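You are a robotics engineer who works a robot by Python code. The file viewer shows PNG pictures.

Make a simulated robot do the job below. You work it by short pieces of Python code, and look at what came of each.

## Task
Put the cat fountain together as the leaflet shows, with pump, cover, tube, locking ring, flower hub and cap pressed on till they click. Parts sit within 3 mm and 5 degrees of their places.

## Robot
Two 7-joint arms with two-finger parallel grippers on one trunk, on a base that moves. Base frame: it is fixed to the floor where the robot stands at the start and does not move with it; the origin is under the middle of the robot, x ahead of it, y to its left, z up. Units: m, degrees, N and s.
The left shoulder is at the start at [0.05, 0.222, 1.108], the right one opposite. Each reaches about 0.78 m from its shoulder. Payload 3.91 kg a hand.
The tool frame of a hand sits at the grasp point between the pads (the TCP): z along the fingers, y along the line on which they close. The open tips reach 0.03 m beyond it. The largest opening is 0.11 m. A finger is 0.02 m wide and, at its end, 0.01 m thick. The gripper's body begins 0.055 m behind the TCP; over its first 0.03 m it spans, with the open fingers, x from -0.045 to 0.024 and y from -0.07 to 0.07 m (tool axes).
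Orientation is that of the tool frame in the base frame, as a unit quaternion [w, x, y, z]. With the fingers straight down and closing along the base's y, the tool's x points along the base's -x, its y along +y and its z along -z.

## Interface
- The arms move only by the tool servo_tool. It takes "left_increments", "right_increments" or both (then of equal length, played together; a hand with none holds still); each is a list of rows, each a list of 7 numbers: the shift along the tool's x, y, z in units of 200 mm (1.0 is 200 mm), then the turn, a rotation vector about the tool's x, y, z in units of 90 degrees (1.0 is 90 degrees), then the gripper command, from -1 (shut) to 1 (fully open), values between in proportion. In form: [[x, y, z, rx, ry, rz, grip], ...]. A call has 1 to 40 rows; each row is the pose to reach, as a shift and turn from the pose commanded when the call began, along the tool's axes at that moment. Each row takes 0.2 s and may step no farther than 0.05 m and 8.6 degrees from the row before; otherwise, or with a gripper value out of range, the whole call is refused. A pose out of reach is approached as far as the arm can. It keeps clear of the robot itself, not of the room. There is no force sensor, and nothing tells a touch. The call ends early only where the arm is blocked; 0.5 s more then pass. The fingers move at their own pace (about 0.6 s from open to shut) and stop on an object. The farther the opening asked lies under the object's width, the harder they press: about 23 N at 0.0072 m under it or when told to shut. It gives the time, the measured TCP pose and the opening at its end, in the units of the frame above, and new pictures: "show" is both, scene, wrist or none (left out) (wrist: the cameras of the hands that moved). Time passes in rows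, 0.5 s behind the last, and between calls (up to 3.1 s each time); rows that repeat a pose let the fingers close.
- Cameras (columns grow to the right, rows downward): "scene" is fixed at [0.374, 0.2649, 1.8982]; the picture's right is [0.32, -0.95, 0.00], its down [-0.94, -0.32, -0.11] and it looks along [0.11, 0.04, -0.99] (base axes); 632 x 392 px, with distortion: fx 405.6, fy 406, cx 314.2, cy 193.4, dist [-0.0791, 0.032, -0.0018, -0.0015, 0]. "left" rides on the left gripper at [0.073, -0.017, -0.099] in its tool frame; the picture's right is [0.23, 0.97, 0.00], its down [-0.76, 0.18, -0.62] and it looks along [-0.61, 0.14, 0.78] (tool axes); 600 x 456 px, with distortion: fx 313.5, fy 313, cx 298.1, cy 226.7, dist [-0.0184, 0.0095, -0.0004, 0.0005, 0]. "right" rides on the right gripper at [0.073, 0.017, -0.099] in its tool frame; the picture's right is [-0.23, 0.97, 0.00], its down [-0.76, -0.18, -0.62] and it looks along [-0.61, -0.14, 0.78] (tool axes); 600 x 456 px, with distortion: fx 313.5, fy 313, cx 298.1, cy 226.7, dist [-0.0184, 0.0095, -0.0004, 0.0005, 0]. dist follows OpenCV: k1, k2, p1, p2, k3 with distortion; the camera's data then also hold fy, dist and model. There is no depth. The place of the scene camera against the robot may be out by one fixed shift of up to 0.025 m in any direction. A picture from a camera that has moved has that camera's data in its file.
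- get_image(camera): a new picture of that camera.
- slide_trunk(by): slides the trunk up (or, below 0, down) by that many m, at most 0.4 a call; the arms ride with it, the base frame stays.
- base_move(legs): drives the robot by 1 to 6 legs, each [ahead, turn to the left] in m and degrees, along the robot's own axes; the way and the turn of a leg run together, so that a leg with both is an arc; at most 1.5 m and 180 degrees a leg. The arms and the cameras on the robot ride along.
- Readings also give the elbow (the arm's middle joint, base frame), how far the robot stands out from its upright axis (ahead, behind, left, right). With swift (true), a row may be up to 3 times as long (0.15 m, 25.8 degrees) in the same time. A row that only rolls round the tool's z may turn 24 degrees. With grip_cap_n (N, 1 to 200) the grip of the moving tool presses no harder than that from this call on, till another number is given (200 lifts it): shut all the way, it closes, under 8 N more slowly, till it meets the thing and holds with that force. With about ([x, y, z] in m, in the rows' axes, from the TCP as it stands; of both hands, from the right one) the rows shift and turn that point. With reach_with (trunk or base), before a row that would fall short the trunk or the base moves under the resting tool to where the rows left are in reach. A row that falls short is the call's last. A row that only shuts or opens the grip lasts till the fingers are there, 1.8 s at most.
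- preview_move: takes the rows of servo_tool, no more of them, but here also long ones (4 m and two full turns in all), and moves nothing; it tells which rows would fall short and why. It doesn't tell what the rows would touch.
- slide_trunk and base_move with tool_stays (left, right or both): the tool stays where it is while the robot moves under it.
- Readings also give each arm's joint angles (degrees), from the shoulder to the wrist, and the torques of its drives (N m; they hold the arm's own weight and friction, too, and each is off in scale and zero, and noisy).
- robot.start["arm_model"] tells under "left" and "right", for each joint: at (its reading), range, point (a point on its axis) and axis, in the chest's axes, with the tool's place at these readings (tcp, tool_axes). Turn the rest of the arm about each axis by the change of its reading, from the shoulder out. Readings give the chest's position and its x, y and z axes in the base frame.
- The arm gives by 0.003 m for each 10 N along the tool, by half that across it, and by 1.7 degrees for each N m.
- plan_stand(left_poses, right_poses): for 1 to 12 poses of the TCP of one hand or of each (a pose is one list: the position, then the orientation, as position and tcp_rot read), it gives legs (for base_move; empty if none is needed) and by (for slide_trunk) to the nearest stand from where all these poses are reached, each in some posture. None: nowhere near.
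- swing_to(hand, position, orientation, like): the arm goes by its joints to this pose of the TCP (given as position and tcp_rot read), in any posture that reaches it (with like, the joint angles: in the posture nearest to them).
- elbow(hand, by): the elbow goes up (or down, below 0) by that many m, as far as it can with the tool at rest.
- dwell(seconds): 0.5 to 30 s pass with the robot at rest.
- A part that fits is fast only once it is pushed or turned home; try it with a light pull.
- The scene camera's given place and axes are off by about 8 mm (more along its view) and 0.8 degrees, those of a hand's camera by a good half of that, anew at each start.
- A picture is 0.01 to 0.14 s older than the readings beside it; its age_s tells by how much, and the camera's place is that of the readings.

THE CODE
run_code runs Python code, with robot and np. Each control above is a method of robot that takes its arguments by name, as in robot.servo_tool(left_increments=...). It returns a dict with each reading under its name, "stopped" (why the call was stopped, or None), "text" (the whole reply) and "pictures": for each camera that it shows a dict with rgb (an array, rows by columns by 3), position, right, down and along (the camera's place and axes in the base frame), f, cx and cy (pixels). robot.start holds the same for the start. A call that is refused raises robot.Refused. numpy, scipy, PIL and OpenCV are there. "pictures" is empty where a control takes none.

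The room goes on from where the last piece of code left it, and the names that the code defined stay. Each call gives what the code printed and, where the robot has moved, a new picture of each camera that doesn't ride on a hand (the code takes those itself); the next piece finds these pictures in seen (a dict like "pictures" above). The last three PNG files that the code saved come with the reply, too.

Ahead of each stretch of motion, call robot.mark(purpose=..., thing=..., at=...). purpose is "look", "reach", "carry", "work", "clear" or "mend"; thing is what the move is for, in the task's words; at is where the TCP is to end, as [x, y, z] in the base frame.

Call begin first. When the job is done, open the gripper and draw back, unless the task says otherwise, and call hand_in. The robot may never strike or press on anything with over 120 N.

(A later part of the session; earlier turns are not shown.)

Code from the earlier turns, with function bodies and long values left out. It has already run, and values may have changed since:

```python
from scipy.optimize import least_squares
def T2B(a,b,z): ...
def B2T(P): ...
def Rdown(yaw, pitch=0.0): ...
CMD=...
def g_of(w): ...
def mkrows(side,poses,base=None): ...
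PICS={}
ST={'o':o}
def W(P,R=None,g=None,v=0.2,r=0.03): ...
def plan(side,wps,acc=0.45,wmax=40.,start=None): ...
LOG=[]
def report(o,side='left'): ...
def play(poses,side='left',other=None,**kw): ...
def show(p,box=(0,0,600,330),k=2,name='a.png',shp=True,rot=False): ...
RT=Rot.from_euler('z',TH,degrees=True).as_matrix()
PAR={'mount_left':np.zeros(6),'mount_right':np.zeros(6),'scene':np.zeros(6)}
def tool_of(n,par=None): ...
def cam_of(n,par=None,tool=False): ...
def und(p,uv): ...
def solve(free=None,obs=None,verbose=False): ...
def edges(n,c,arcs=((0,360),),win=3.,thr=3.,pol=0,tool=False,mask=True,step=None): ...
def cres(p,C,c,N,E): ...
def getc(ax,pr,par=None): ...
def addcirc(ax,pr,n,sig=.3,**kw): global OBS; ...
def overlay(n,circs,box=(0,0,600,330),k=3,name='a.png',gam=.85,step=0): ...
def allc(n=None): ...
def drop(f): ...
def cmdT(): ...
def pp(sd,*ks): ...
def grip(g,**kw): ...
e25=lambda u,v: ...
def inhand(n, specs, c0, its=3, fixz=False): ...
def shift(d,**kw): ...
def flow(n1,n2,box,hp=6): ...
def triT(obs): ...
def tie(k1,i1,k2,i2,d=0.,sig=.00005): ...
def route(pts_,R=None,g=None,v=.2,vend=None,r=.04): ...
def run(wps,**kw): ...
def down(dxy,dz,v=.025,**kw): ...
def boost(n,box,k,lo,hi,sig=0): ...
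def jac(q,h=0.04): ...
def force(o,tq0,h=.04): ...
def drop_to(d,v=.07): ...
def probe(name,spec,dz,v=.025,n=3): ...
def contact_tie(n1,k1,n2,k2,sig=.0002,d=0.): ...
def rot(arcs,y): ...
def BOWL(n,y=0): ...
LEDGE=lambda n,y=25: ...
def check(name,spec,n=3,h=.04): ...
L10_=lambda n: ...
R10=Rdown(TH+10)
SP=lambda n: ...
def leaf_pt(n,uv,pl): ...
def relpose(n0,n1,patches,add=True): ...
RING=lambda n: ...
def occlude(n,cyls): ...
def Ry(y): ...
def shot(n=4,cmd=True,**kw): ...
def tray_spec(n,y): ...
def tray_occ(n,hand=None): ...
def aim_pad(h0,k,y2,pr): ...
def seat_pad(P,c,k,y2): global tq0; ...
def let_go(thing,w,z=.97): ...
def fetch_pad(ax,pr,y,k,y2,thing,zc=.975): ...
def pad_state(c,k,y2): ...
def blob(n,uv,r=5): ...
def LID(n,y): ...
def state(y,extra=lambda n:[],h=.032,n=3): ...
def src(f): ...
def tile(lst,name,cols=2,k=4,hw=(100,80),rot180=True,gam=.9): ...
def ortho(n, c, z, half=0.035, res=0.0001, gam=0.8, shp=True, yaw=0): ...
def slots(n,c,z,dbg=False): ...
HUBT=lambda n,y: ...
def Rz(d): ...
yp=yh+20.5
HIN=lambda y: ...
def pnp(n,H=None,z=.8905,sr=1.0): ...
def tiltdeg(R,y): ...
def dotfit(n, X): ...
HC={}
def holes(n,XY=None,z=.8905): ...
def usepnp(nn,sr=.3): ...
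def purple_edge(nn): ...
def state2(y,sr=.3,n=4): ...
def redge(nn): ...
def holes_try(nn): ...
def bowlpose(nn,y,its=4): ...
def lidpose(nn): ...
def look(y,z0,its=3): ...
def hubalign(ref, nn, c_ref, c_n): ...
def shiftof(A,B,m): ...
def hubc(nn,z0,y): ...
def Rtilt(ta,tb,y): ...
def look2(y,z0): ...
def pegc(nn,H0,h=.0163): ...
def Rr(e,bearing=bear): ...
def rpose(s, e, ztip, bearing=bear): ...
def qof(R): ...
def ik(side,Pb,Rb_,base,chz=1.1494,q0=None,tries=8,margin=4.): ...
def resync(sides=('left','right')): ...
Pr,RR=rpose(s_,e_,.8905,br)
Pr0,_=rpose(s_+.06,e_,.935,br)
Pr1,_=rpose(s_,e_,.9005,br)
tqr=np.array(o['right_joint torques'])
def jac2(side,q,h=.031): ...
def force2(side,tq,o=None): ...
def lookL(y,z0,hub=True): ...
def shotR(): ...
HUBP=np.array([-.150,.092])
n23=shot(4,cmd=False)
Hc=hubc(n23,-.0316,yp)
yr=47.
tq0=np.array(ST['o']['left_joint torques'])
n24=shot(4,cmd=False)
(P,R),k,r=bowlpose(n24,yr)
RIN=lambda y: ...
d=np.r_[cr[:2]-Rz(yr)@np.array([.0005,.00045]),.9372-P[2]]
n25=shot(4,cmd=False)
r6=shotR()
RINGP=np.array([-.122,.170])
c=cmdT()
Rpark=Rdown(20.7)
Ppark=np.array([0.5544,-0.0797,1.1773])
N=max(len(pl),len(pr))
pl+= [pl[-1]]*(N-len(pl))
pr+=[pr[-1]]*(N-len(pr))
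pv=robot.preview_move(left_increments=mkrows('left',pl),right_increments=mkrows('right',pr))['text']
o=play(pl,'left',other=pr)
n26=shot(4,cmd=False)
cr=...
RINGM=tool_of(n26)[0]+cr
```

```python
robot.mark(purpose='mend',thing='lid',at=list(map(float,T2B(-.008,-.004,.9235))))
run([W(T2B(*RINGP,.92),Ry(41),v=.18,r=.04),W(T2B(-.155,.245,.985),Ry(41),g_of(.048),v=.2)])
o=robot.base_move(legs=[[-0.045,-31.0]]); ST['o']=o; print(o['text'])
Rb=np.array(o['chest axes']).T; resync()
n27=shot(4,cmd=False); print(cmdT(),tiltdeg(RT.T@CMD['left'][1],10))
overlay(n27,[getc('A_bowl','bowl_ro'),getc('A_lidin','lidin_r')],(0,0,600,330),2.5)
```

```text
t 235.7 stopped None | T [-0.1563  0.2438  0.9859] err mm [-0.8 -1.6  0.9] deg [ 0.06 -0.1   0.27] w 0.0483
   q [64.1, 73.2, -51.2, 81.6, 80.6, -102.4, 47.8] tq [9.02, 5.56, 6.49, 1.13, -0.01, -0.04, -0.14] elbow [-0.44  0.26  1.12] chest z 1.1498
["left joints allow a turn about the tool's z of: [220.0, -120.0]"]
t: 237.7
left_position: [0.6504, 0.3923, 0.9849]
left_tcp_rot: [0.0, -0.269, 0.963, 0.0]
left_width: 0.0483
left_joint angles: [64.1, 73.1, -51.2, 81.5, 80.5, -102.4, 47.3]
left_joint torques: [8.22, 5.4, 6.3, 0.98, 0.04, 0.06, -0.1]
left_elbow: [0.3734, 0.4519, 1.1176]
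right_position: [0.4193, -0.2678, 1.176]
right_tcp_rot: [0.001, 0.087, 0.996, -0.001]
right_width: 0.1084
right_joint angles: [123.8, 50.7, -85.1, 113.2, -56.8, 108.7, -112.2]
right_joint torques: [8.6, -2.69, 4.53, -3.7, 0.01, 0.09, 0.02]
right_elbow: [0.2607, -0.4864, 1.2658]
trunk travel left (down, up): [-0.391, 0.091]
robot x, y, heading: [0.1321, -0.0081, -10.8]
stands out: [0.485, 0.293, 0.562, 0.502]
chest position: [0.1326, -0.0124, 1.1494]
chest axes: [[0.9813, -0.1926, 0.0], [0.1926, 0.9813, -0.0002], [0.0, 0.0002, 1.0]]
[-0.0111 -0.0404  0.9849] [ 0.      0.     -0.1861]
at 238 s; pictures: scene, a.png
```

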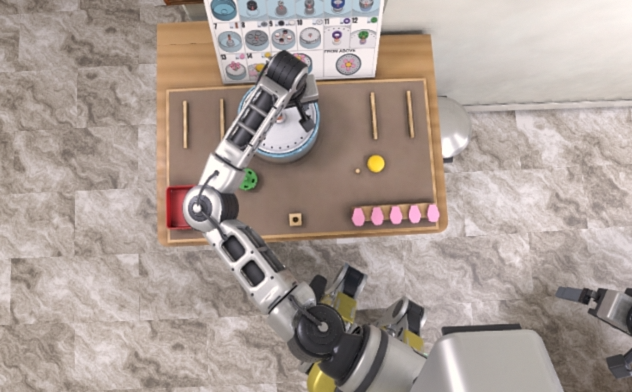

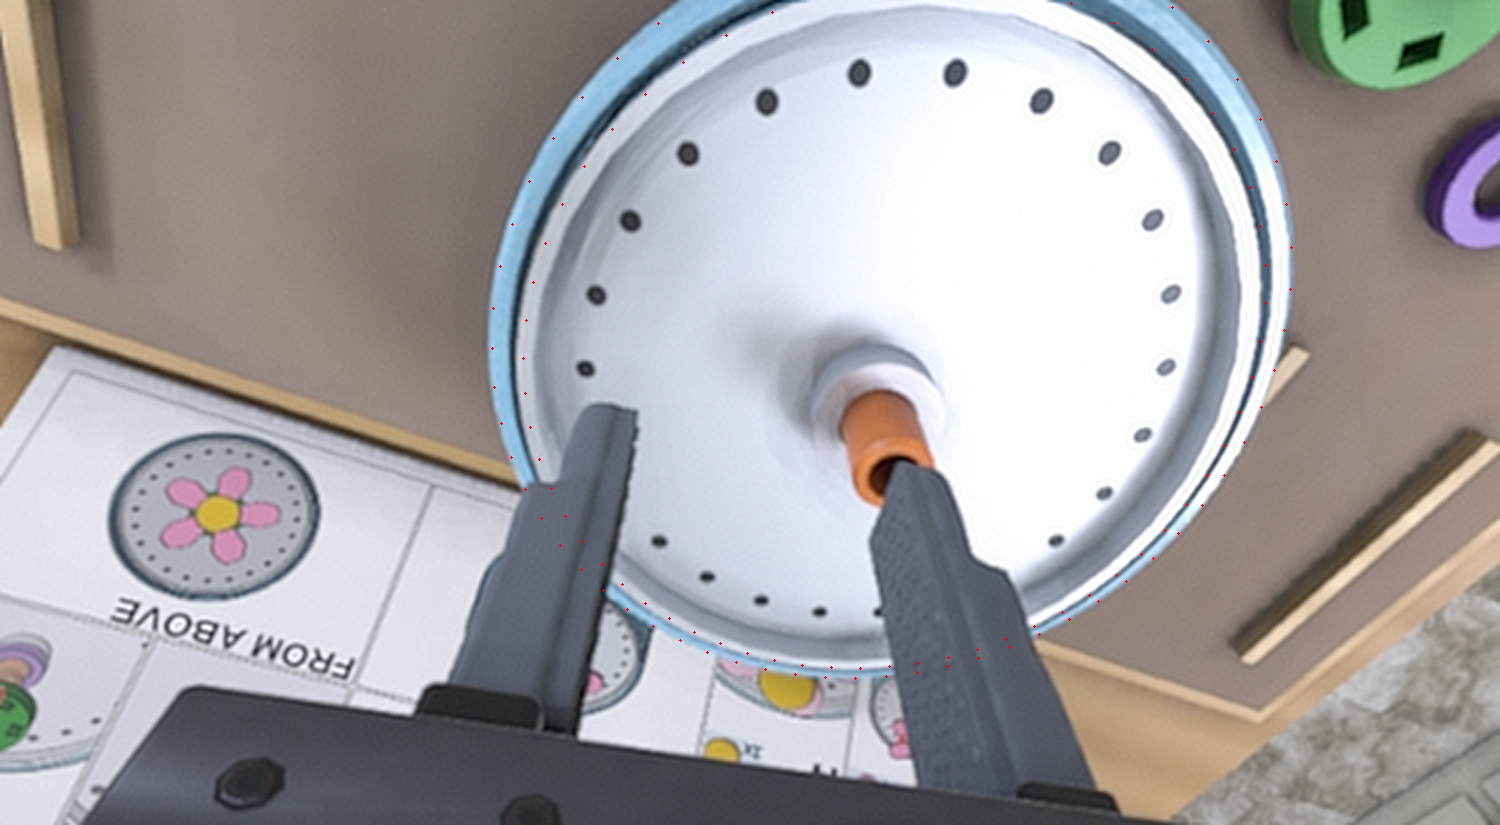

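```python
(P,R),k,r=bowlpose(n27,10); HC.pop(n27,None); holes(n27)
print('tool',np.round(P*1e3,2),np.round(tiltdeg(R,10),2),k,r,'lid',*lidpose(n27),len(HC[n27]))
CMD['left'][0]=T2B(*P); CMD['left'][1]=RT@R
for i in list(range(67,76))+list(range(96,104)):
    o,c=LOG[i]; print(i,o['t'],np.round(B2T(np.array(o['left_position']))*1e3,1),np.round(B2T(c[0])*1e3,1),o['left_width'],'yaw',round(float(tiltdeg(RT.T@c[1],0)[2]),1))
print({k:np.round(v*1e3,1).tolist() for k,v in PAR.items() if k.startswith('A_')})
for nn in ('L62','L63','L64','L65','L66','L67','L82','L83','L84','L85','L86'): print(nn,np.round(tool_of(nn)[0]*1e3,1),round(float(tiltdeg(tool_of(nn)[1],0)[2]),1),PICS[nn]['w'])
tile([(nn,(300,165)) for nn in ('L62','L63','L66','L81','L83','L85')],'a.png',cols=3,k=1,hw=(300,165),rot180=False)
```

```text
tool [-11.25 -39.17 985.39] [-0.16  0.08 -0.08] 52 0.7345094937655839 lid [ 0.28 -0.93 -0.36] [-0.26  0.24  0.07] 19
67 98.0 [ -7.9  -2.5 975.5] [ -8.2  -4.3 975. ] 0.0503 yaw 10.0
68 100.3 [  8.1 204.1 907.9] [  7.9 202.9 910. ] 0.0482 yaw 10.0
69 101.5 [  6.7 203.1 861.7] [  7.3 201.5 862.5] 0.0482 yaw 10.0
70 102.1 [  6.7 203.1 861.9] [  7.3 201.5 862.5] 0.0326 yaw 10.0
71 105.2 [ -8.3  -2.5 977.3] [ -7.9  -3.4 978. ] 0.0326 yaw 10.0
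72 106.2 [ -7.9  -3.4 962.5] [ -8.3  -4.6 963.1] 0.0326 yaw 10.0
73 108.1 [ -8.2  -2.7 905.1] [ -8.5  -4.6 903.5] 0.0326 yaw 10.0
74 110.2 [-10.3  -3.7 970.9] [ -8.5  -4.6 972. ] 0.0558 yaw 10.0
75 113.4 [-175.7   98.3  846.6] [-176.5   97.5  847.6] 0.054 yaw 0.0
96 149.4 [ -9.6  52.2 975.1] [ -9.1  51.1 975. ] 0.0526 yaw -78.0
97 153.1 [   8.2 -306.8  908.2] [   9.3 -307.1  908. ] 0.0485 yaw 10.0
98 154.3 [   9.8 -305.8  856.9] [  10.7 -307.4  857.2] 0.0485 yaw 10.0
99 155.1 [   9.8 -305.9  857. ] [  10.7 -307.4  857.2] 0.0331 yaw 10.0
100 159.0 [ -7.3  -2.7 975.4] [ -7.2  -3.8 975. ] 0.0331 yaw 10.0
101 160.0 [ -6.2  -2.2 957.5] [ -7.2  -3.9 958.8] 0.0331 yaw 10.0
102 161.2 [ -7.1  -2.6 923.7] [ -7.4  -3.9 922.2] 0.0331 yaw 10.0
103 161.8 [ -6.6  -2.  921.5] [ -7.4  -3.9 922.2] 0.0471 yaw 10.0
{'A_bowl': [-7.7, -3.4], 'A_pump': [-261.0, 27.1], 'A_w1': [-261.5, 167.3], 'A_w2': [-261.2, 97.2], 'A_b1': [-176.5, 167.4], 'A_b2': [-176.4, 97.4], 'A_ring': [-121.9, 169.9], 'A_tray': [7.7, 202.6], 'A_lid': [9.8, -306.6], 'A_hub': [-246.4, -91.8], 'A_blue': [51.5, -170.5], 'A_cage': [-135.9, -344.8], 'A_axis': [-8.7, -4.3], 'A_cov': [-204.9, -249.3], 'A_tube': [-140.7, -202.8], 'A_cap': [-122.1, -253.9], 'A_sl': [-7.9, -3.5], 'A_sl2': [-7.7, -3.6], 'A_top': [-7.9, -3.4], 'A_cg': [-7.9, -3.9], 'A_pk0': [61.4, 202.6], 'A_pk1': [7.4, 256.2], 'A_pk2': [-46.2, 202.3], 'A_pk3': [7.9, 148.7], 'A_lidin': [-8.3, -2.9]}
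L62 [  7.8 203.7 908.5] 10.1 0.0482
L63 [  6.8 202.4 861.1] 10.1 0.0326
L64 [ -8.4  -2.2 977.7] 10.1 0.0326
L65 [ -7.8  -3.1 962.4] 10.0 0.0326
L66 [ -8.9  -3.4 905.2] 10.0 0.0326
L67 [ -8.9  -2.8 971.9] 10.0 0.0558
L82 [   8.5 -306.3  907.7] 10.1 0.0485
L83 [  10.6 -306.6  857. ] 10.0 0.0331
L84 [ -7.3  -3.4 974.4] 10.1 0.0331
L85 [ -6.   -2.9 958.6] 10.1 0.0331
L86 [ -7.4  -2.9 922.9] 10.1 0.0331
at 238 s; pictures: a.png
```

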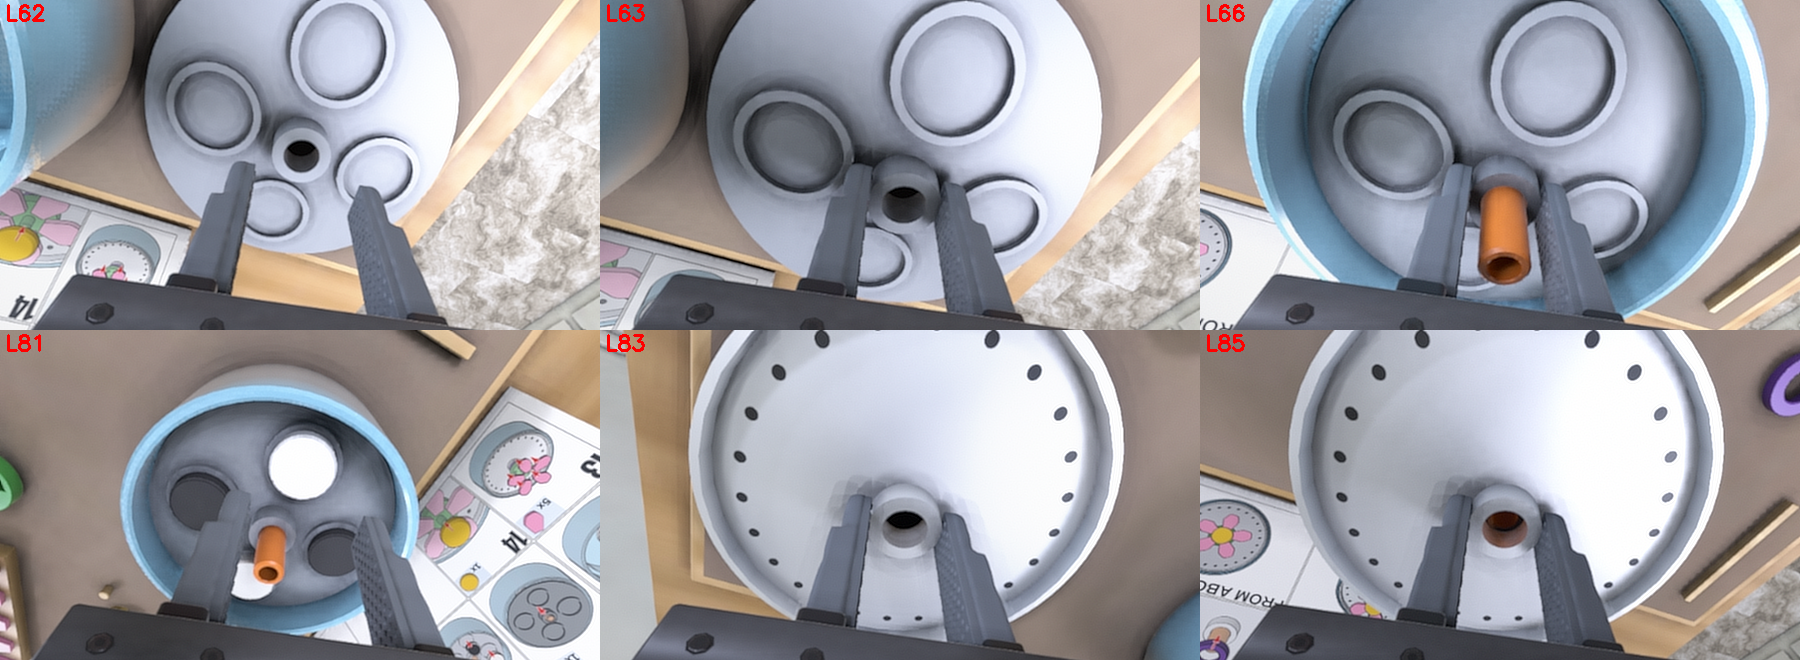

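```python
gx=np.array([-.0082,-.0043])
run([W(T2B(*gx,.975),R10,g_of(.048),v=.15,r=.012),W(T2B(*gx,.9232),R10,v=.1)])
n28=shot(3,cmd=False); (P,R),k,r=bowlpose(n28,10); HC.pop(n28,None); holes(n28); ls=lidpose(n28)
print('tool',np.round(P*1e3,2),np.round(tiltdeg(R,10),2),k,round(r,2),'lid',*ls)
d=PAR['A_lidin']+ls[0][:2]*1e-3-P[:2]; print('lid from tool',d); assert np.abs(d).max()<.002
grip(-1)
shift([0,0,.055],v=.06)
n29=shot(3,cmd=False); show(PICS[n29],(0,0,600,330),2.5,'a.png')
```

```text
t 239.3 stopped None | T [-0.0078 -0.006   0.924 ] err mm [ 1.  -1.4  0.8] deg [ 0.    0.   -0.19] w 0.0483
   q [54.9, 76.7, -53.1, 79.1, 82.1, -91.0, 42.2] tq [7.61, 6.92, 6.24, 0.89, -0.02, 0.08, -0.11] elbow [-0.26  0.13  1.11] chest z 1.1494
["left joints allow a turn about the tool's z of: [210.0, -130.0]"]
tool [ -8.24  -5.09 923.39] [-0.25 -0.02 -0.13] 47 1.27 lid [ 0.26 -0.7  -0.63] [-0.31  0.05  0.04]
lid from tool [0.0002 0.0015]
t 239.8 stopped None | T [-0.0083 -0.0059  0.924 ] err mm [ 0.5 -1.5  0.8] deg [-0.08 -0.14 -0.19] w 0.033
   q [54.7, 76.8, -53.0, 79.3, 82.1, -90.9, 42.3] tq [7.59, 7.73, 6.42, 1.34, 0.05, 0.0, -0.06] elbow [-0.26  0.13  1.11] chest z 1.1494
["left joints allow a turn about the tool's z of: [210.0, -130.0]"]
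t 241.4 stopped None | T [-0.0077 -0.0037  0.9784] err mm [0.3 0.8 0.2] deg [ 0.    0.   -0.19] w 0.033
   q [60.7, 76.6, -49.7, 79.6, 81.3, -100.2, 42.3] tq [9.15, 5.96, 6.84, 1.02, -0.02, -0.08, -0.09] elbow [-0.26  0.13  1.12] chest z 1.1493
["left joints allow a turn about the tool's z of: [210.0, -130.0]"]
at 241 s; pictures: scene, a.png
```

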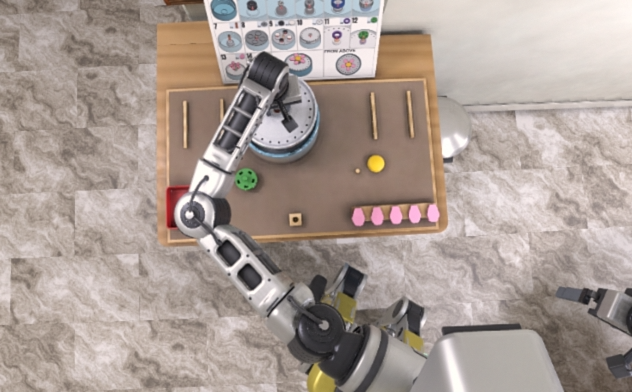

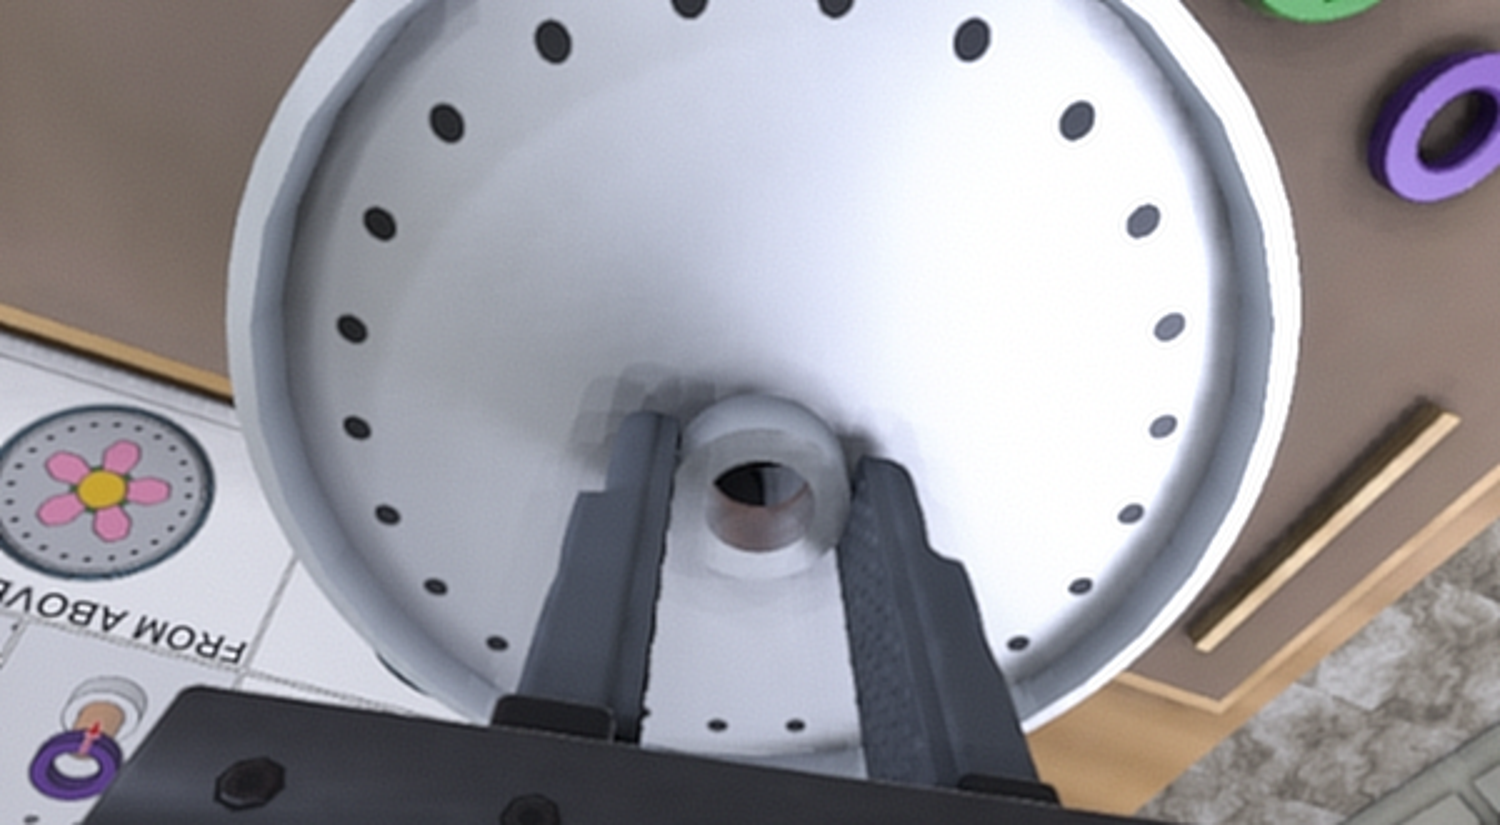

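```python
LIDP=np.array([.0085,-.3066]); yt=45.
robot.mark(purpose='mend',thing='lid',at=list(map(float,T2B(*LIDP,.857))))
run([W(T2B(0.,-.25,.975),R10,v=.2,r=.05),W(T2B(*LIDP,.925),R10,v=.18,r=.03),W(T2B(*LIDP,.8565),R10,v=.09)])
grip(g_of(.048))
LIDCMD=cmdT().copy()
robot.mark(purpose='mend',thing='filter tray',at=list(map(float,T2B(-.008,-.004,.906))))
run([W(T2B(*LIDP,.92),R10,v=.18,r=.04),W(T2B(0.,-.13,.978),Ry(28),v=.2,r=.05),W(T2B(-.0078,-.0036,.978),Ry(yt),g_of(.046),v=.18,r=.008),W(T2B(-.0078,-.0036,.966),Ry(yt),v=.08)])
n30=shot(4,cmd=False); (P,R),k,r=bowlpose(n30,yt); print('tool',np.round(P*1e3,2),np.round(tiltdeg(R,yt),2),k,round(r,2))
cs=[np.r_[PAR['A_top'],.9261,.0061],np.r_[PAR['A_top'],.886,.017]]+[np.r_[PAR['B_pk%d'%i],.879,.022] for i in range(4)]
overlay(n30,cs,(0,0,600,330),3)
```

```text
t 244.6 stopped None | T [ 0.0087 -0.3076  0.8573] err mm [ 0.5 -0.8  0.8] deg [ 0.03 -0.11 -0.19] w 0.033
   q [67.5, 26.3, -58.9, 46.6, 61.4, -90.3, 57.0] tq [14.28, 0.99, 3.83, 2.72, 0.02, 0.14, -0.04] elbow [-0.2  -0.11  1.06] chest z 1.1514
["left joints allow a turn about the tool's z of: [230.0, -120.0]"]
t 245.2 stopped None | T [ 0.0088 -0.3071  0.8561] err mm [ 0.4 -0.3 -0.4] deg [ 0.    0.   -0.19] w 0.0479
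   q [67.4, 26.3, -58.9, 46.6, 61.4, -90.2, 57.0] tq [14.52, 1.77, 4.33, 3.28, 0.0, 0.04, -0.06] elbow [-0.2  -0.11  1.06] chest z 1.1513
["left joints allow a turn about the tool's z of: [230.0, -120.0]"]
t 248.3 stopped None | T [-0.0077 -0.0042  0.9658] err mm [ 0.3 -0.5 -0.2] deg [-0.07 -0.32 -0.23] w 0.0462
   q [56.1, 76.4, -46.7, 79.7, 80.7, -98.3, 77.0] tq [7.75, 7.16, 6.2, 1.12, -0.04, 0.06, -0.12] elbow [-0.26  0.13  1.12] chest z 1.1508
["left joints allow a turn about the tool's z of: [250.0, -90.0]"]
tool [ -7.31  -4.44 965.86] [-0.17 -0.18 -0.25] 48 0.59
at 248 s; pictures: scene, a.png
```

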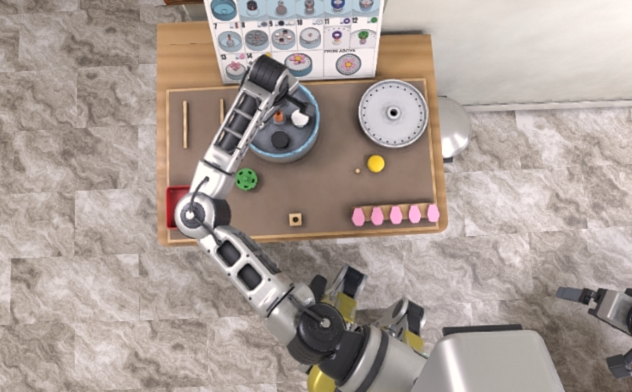

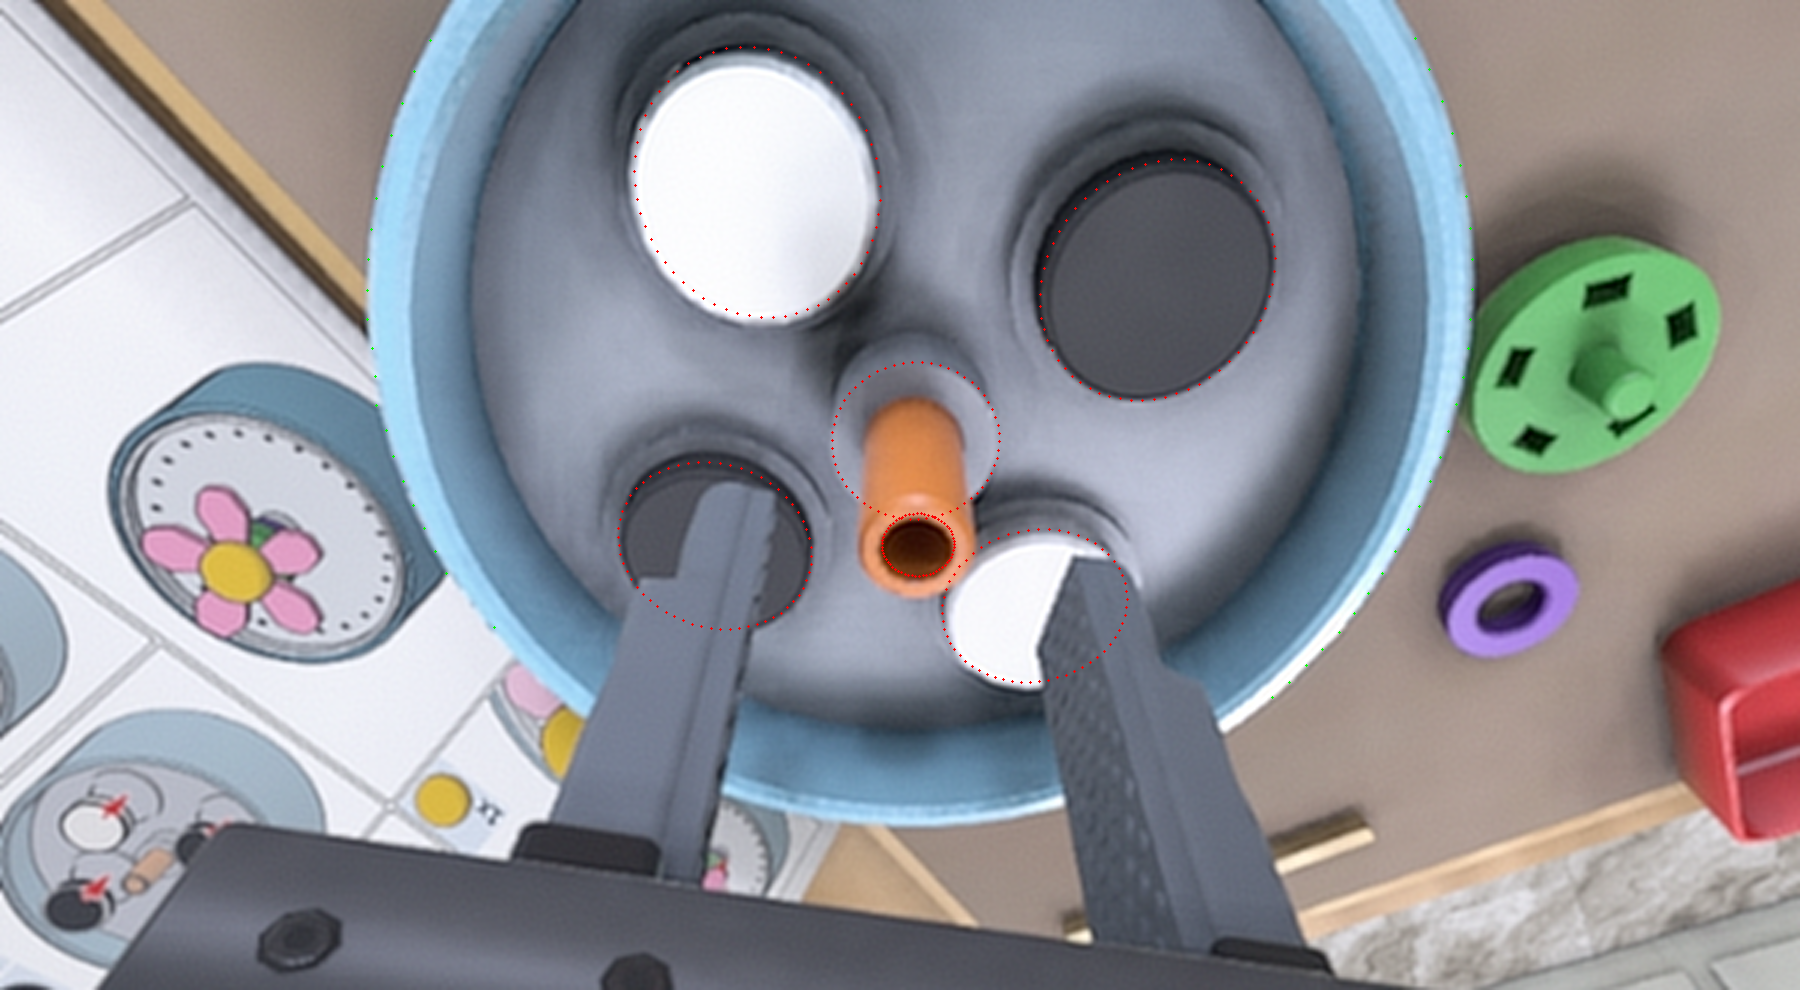

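```python
def padfit(nn,z=.8795,ctr=None,idx=(0,1,2,3),r_=.0220,yaw=0):
    out={}
    ctr=PAR['A_top'] if ctr is None else ctr
    for i in idx:
        c=np.r_[ctr[:2]+.0539*np.array([np.cos(np.radians(90*i+yaw)),np.sin(np.radians(90*i+yaw))]),z,r_]
        C=cam_of(nn); a0=np.degrees(np.arctan2(*(c[:2]-C[0][:2])[::-1]))
        for w_ in (4,3,2):
            E=edges(nn,c,arcs=((a0-100,a0+100),),win=w_,pol=-1 if i%2 else 1)
            if len(E)<8: break
            so=least_squares(lambda x:cres(PICS[nn],C,np.r_[x,c[2:]],und(PICS[nn],E),E)/.3,c[:2],loss='soft_l1',x_scale=.001); c[:2]=so.x
        if len(E)>=8: out[i]=c[:2].copy(); print('pad',i,np.round((c[:2]-ctr[:2])*1e3,1),len(E),round(float(np.sqrt((so.fun**2).mean())),2))
    return out
pd=padfit(n30)
d=np.r_[PAR['A_top']-P[:2]-Rz(yt)@np.array([0,.00045]),.9062-P[2]]; print(d)
drop_to(d,v=.1)
grip(-1)
n31=shot(3,cmd=False); (P,R),k,r=bowlpose(n31,yt); print('tool',np.round(P*1e3,2),np.round(tiltdeg(R,yt),2),k,round(r,2)); TRAYG=P.copy(); TRAYCMD=cmdT().copy()
shift([0,0,.074],v=.06)
n32=shot(3,cmd=False); show(PICS[n32],(0,0,600,330),2.5,'a.png'); show(PICS[n31],(0,0,600,330),2,'b.png')
```

```text
pad 0 [54.4  0.8] 10 0.24
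pad 1 [-0.3 56.1] 16 1.0
pad 2 [-53.7   0.1] 56 0.49
pad 3 [  1.1 -53.4] 57 1.74
[-0.0003  0.0007 -0.0597]
t 249.5 stopped None | T [-0.0076 -0.0034  0.9073] err mm [ 0.6 -0.2  1. ] deg [ 0.03 -0.25 -0.23] w 0.0462
   q [48.9, 75.8, -48.8, 78.5, 80.7, -88.9, 76.6] tq [8.01, 8.31, 6.23, 1.45, -0.01, 0.12, -0.07] elbow [-0.26  0.13  1.1 ] chest z 1.1508
["left joints allow a turn about the tool's z of: [250.0, -90.0]"]
t 250.1 stopped None | T [-0.008  -0.0034  0.9074] err mm [ 0.2 -0.4  1.1] deg [ 0.03 -0.25 -0.23] w 0.0333
   q [48.8, 76.0, -48.8, 78.7, 80.8, -88.8, 76.7] tq [7.84, 8.61, 6.47, 1.6, 0.07, 0.16, -0.01] elbow [-0.26  0.13  1.1 ] chest z 1.1507
["left joints allow a turn about the tool's z of: [250.0, -90.0]"]
tool [ -7.99  -3.45 906.35] [-0.17 -0.23 -0.2 ] 44 0.72
t 251.8 stopped None | T [-0.0082 -0.0029  0.9799] err mm [-0.2 -0.  -0.4] deg [ 0.03 -0.25 -0.23] w 0.0333
   q [56.9, 76.2, -44.6, 79.7, 80.1, -101.0, 76.8] tq [8.57, 6.6, 6.41, 1.53, -0.07, -0.03, -0.07] elbow [-0.26  0.13  1.12] chest z 1.1507
["left joints allow a turn about the tool's z of: [250.0, -90.0]"]
at 252 s; pictures: scene, a.png, b.png
```

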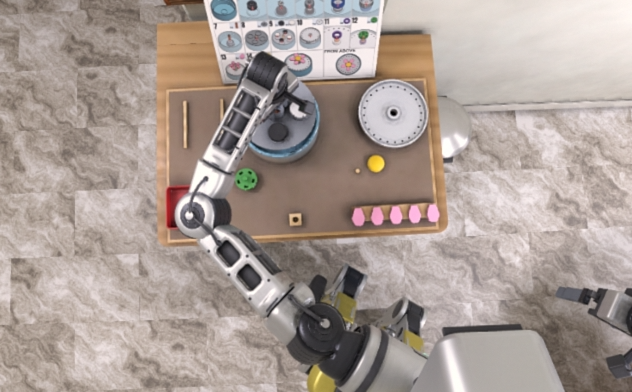

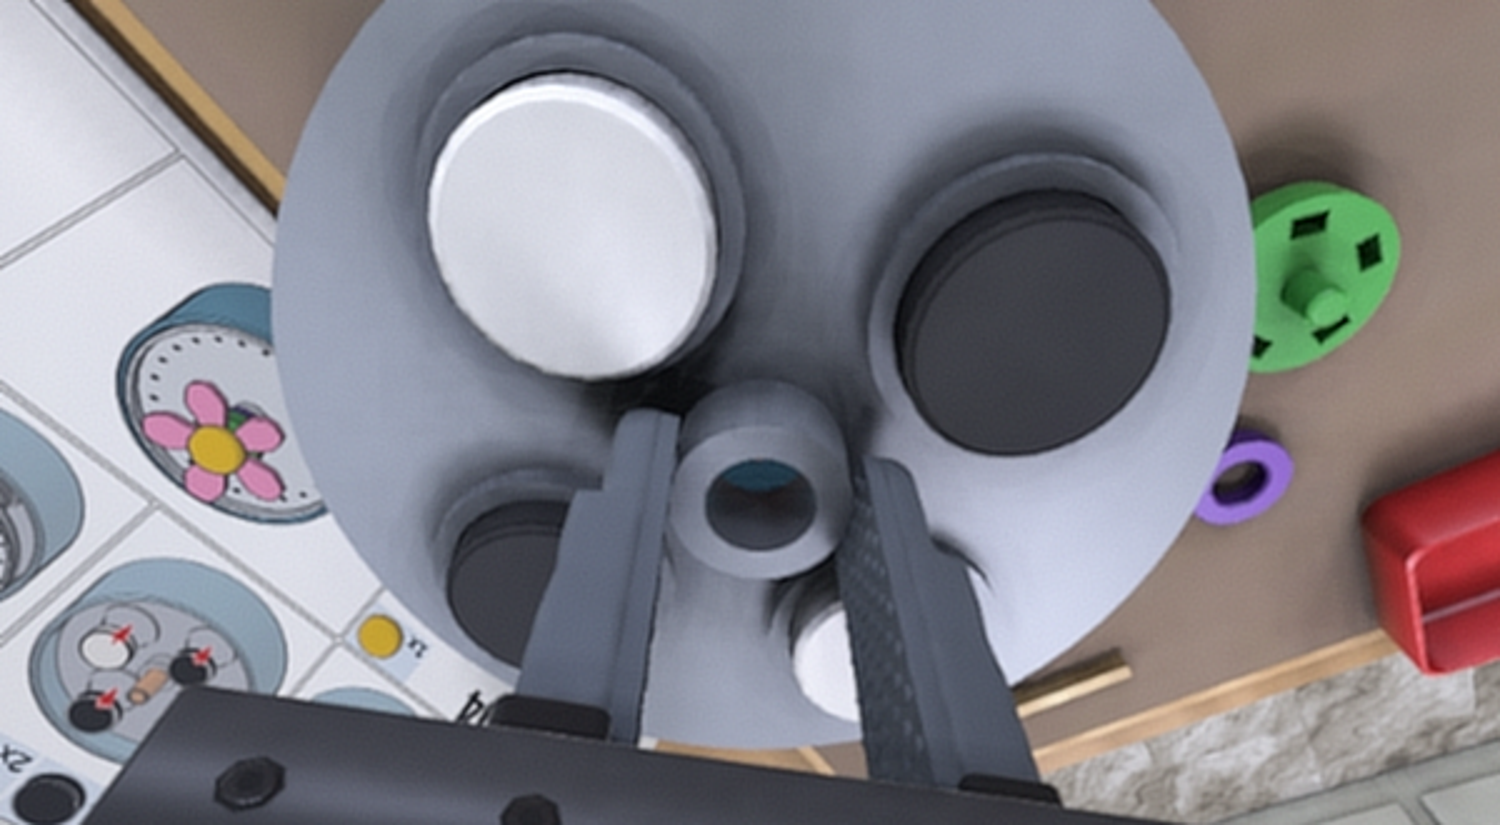

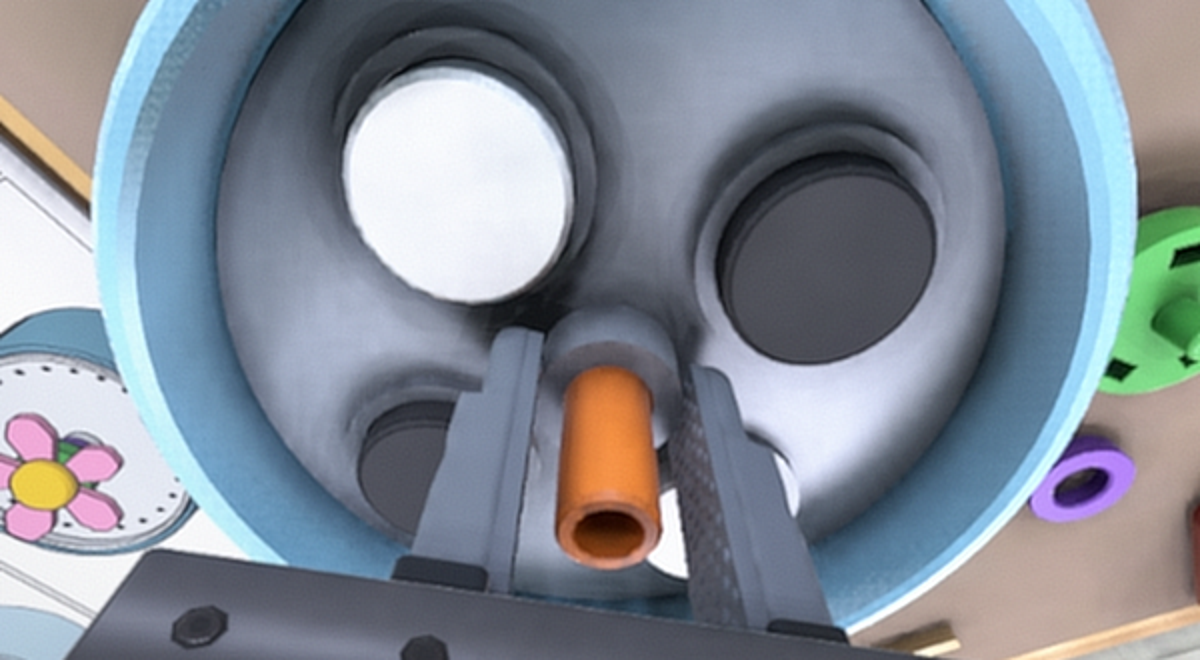

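```python
TRAYP=np.array([.0065,.2026])
robot.mark(purpose='mend',thing='filter tray',at=list(map(float,T2B(*TRAYP,.862))))
run([W(T2B(.004,.2026,.978),Ry(yt),v=.14,r=.02),W(T2B(*TRAYP,.8618),Ry(yt),v=.1)])
grip(g_of(.046))
TRAYCMD2=cmdT().copy()
robot.mark(purpose='mend',thing='cover',at=list(map(float,T2B(-.008,-.004,.890))))
run([W(T2B(*TRAYP,.93),Ry(yt),v=.18,r=.04),W(T2B(0.,.11,.975),Ry(30),g_of(.035),v=.2,r=.04),W(T2B(-.0080,-.0038,.975),R10,g_of(.026),v=.18,r=.008),W(T2B(-.0080,-.0038,.9615),R10,v=.08)])
n33=shot(4,cmd=False); (P,R),k,r=bowlpose(n33,10); print('tool',np.round(P*1e3,2),np.round(tiltdeg(R,10),2),k,round(r,2))
cs=[np.r_[PAR['A_top'],.9261,.0061],np.r_[PAR['A_top'],.8589,.022],getc('A_sl2','sl_t'),getc('A_cg','cagein_o')]
overlay(n33,cs,(200,40,410,250),5)
```

```text
t 255.3 stopped None | T [0.0061 0.2014 0.8625] err mm [ 0.1 -1.3  0.7] deg [ 0.32 -0.07 -0.23] w 0.0333
   q [43.6, 77.7, -49.7, 40.0, 88.1, -79.5, 36.4] tq [5.67, 11.6, 4.64, 0.28, 0.03, 0.14, -0.11] elbow [-0.27  0.14  1.1 ] chest z 1.1517
["left joints allow a turn about the tool's z of: [200.0, -130.0]"]
t 255.8 stopped None | T [0.006  0.2015 0.8624] err mm [-0.  -1.2  0.6] deg [ 0.28 -0.22 -0.23] w 0.0463
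   q [43.7, 77.6, -49.6, 39.7, 88.2, -79.5, 36.2] tq [5.72, 11.54, 3.93, 0.79, -0.04, 0.09, -0.02] elbow [-0.27  0.14  1.1 ] chest z 1.1517
["left joints allow a turn about the tool's z of: [200.0, -130.0]"]
t 258.4 stopped None | T [-0.0071 -0.0039  0.9618] err mm [0.9 0.3 0.3] deg [ 0.14 -0.08 -0.19] w 0.026
   q [55.4, 76.3, -46.7, 79.7, 80.5, -97.8, 42.0] tq [7.66, 7.24, 6.21, 1.07, 0.04, 0.08, -0.14] elbow [-0.26  0.13  1.12] chest z 1.1516
["left joints allow a turn about the tool's z of: [210.0, -130.0]"]
tool [ -7.51  -4.14 961.59] [ 0.08 -0.06 -0.12] 48 0.93
at 258 s; pictures: scene, a.png
```

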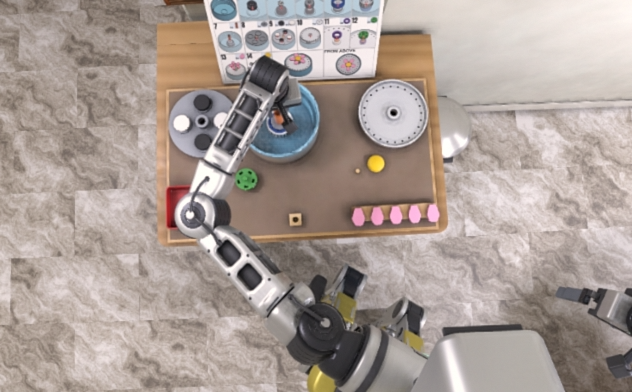

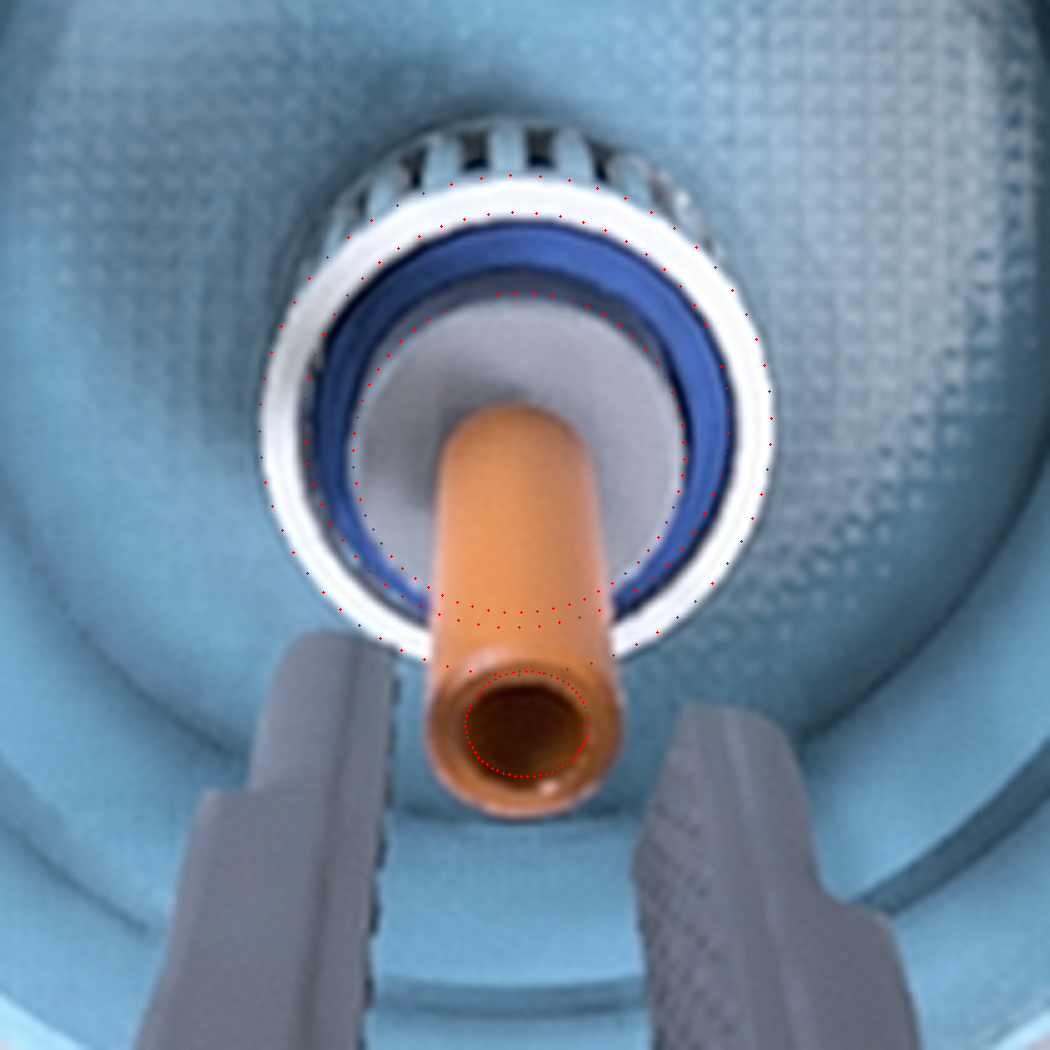

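```python
c=cmdT(); ax_=c[:2]+np.array([-.0003,.0003])
run([W(T2B(*ax_,.8925),R10,v=.1)])
tq0=np.array(ST['o']['left_joint torques'])
def look3(y=10,n=4):
    nn=shot(n,cmd=False); drop(lambda l:l[0]=='c' and l[-1]==nn)
    for w_ in (4,3,2.5):
        addcirc('A_bowl','bowl_ro',nn,arcs=rot(((50,150),(215,310)),y),win=w_,pol=-1)
        addcirc('A_cg','cagein_o',nn,arcs=rot(((70,130),(230,290)),y),win=w_,pol=-1); solve(free=['pose_'+nn])
    P,R=tool_of(nn); print(nn,'tool',np.round(P*1e3,2),'tilt',np.round(tiltdeg(R,y),2),'cmd',np.round(cmdT()*1e3,2),'F',force2('left',tq0),'w',ST['o']['left_width']); return nn,P
n34,P34=look3()
shift([0,0,.8790-cmdT()[2]],v=.025)
n35,P35=look3()
show(PICS[n35],(150,0,450,300),3,'a.png')
```

```text
t 259.7 stopped None | T [-0.0081 -0.0051  0.8919] err mm [ 0.8 -1.4 -0.6] deg [ 0.03 -0.11 -0.19] w 0.026
   q [47.3, 75.2, -49.1, 78.0, 80.3, -87.0, 41.7] tq [7.89, 9.05, 6.21, 1.65, 0.08, 0.12, 0.0] elbow [-0.26  0.13  1.1 ] chest z 1.1516
["left joints allow a turn about the tool's z of: [210.0, -130.0]"]
L129 tool [ -7.69  -4.36 892.26] tilt [-0.17  0.14 -0.17] cmd [ -8.3  -3.5 892.5] F [0. 0. 0.] w 0.026
t 260.6 stopped None | T [-0.0089 -0.0038  0.8897] err mm [-0.4 -0.5 10.7] deg [ 0.23 -0.41 -0.08] w 0.026
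   q [46.7, 75.0, -49.0, 77.6, 80.2, -86.3, 41.4] tq [1.17, 3.45, 1.02, 0.07, -0.15, 0.59, -0.08] elbow [-0.27  0.13  1.1 ] chest z 1.1533
["left joints allow a turn about the tool's z of: [210.0, -130.0]"]
L130 tool [ -8.29  -3.94 890.1 ] tilt [-0.17 -0.3  -0.1 ] cmd [ -8.3  -3.5 879. ] F [-2.6  0.4 20.9] w 0.026
at 261 s; pictures: scene, a.png
```

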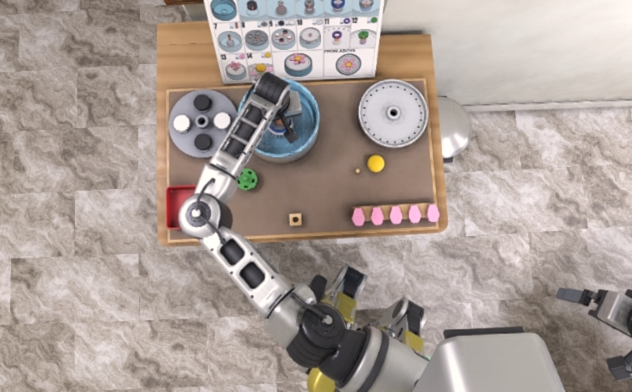

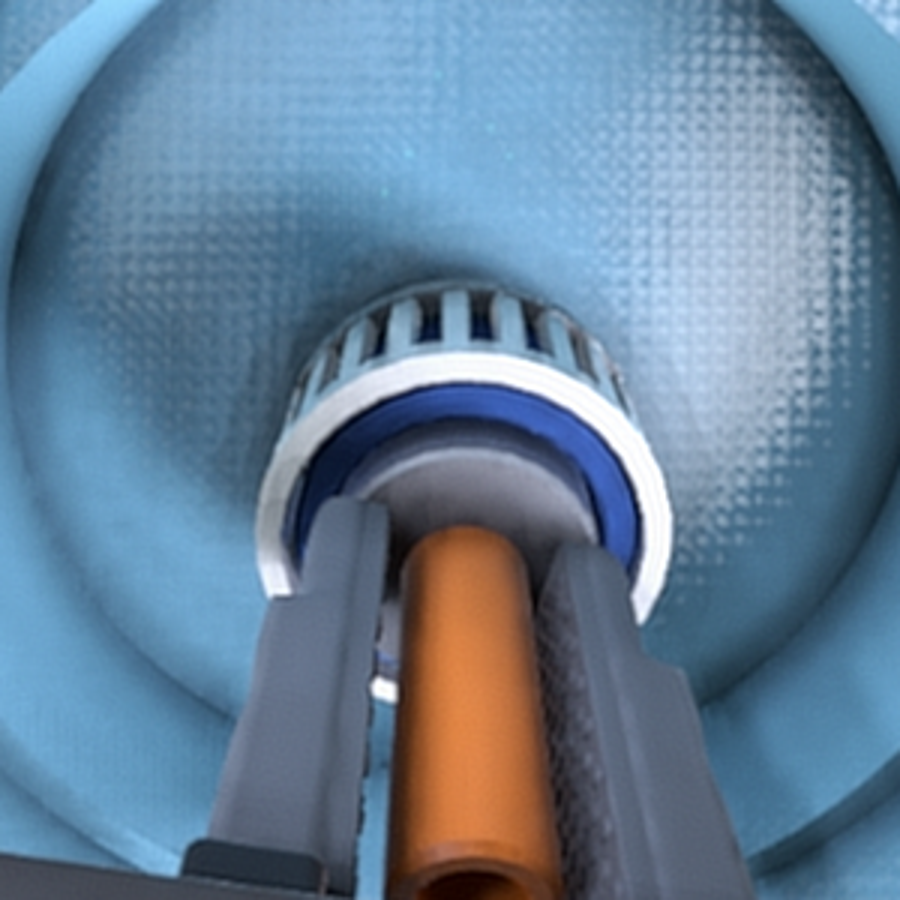

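```python
shift([0,.0003,.8935-cmdT()[2]],v=.025)
grip(-1,grip_cap_n=6)
n36,P36=look3()
shift([0,0,.0016],v=.01)
n37,P37=look3()
print('moved mm',np.round((P37-P36)*1e3,2)); print('cage flow',flow(n36,n37,(255,92,350,122)),'cover flow',flow(n36,n37,(280,140,335,172)))
tile([(n36,(305,150)),(n37,(305,150))],'a.png',cols=2,k=5,hw=(80,70),rot180=False)
```

```text
t 261.9 stopped None | T [-0.0083 -0.0026  0.8929] err mm [-0.2  0.5 -0.6] deg [ 0.06 -0.22 -0.08] w 0.026
   q [47.1, 75.3, -48.7, 78.2, 80.3, -87.2, 41.7] tq [8.58, 8.85, 6.48, 1.6, 0.07, -0.08, -0.06] elbow [-0.26  0.13  1.1 ] chest z 1.1523
["left joints allow a turn about the tool's z of: [210.0, -130.0]"]
t 262.6 stopped None | T [-0.0084 -0.0023  0.8933] err mm [-0.4  0.8 -0.2] deg [ 0.06 -0.22 -0.08] w 0.0197
   q [47.2, 75.4, -48.7, 78.2, 80.3, -87.3, 41.7] tq [8.5, 8.04, 6.17, 1.31, 0.1, 0.08, -0.07] elbow [-0.26  0.13  1.1 ] chest z 1.1523
["left joints allow a turn about the tool's z of: [210.0, -130.0]"]
L131 tool [ -8.12  -3.55 894.25] tilt [-0.09 -0.   -0.15] cmd [ -8.3  -3.2 893.5] F [0.1 0.1 0. ] w 0.0197
t 263.0 stopped None | T [-0.0084 -0.0023  0.8934] err mm [-0.4  0.8 -1.7] deg [ 0.14 -0.08 -0.08] w 0.0197
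   q [47.2, 75.4, -48.7, 78.2, 80.3, -87.3, 41.7] tq [9.08, 9.27, 7.1, 1.83, 0.27, -0.08, -0.12] elbow [-0.26  0.13  1.1 ] chest z 1.1523
["left joints allow a turn about the tool's z of: [210.0, -130.0]"]
L132 tool [ -8.07  -3.54 894.3 ] tilt [-0.07  0.05 -0.16] cmd [ -8.3  -3.2 895.1] F [ 1.2  0.3 -3.5] w 0.0197
moved mm [0.05 0.01 0.05]
cage flow [-0.02  0.03  1.  ] cover flow [0.03 0.   1.  ]
at 263 s; pictures: scene, a.png
```

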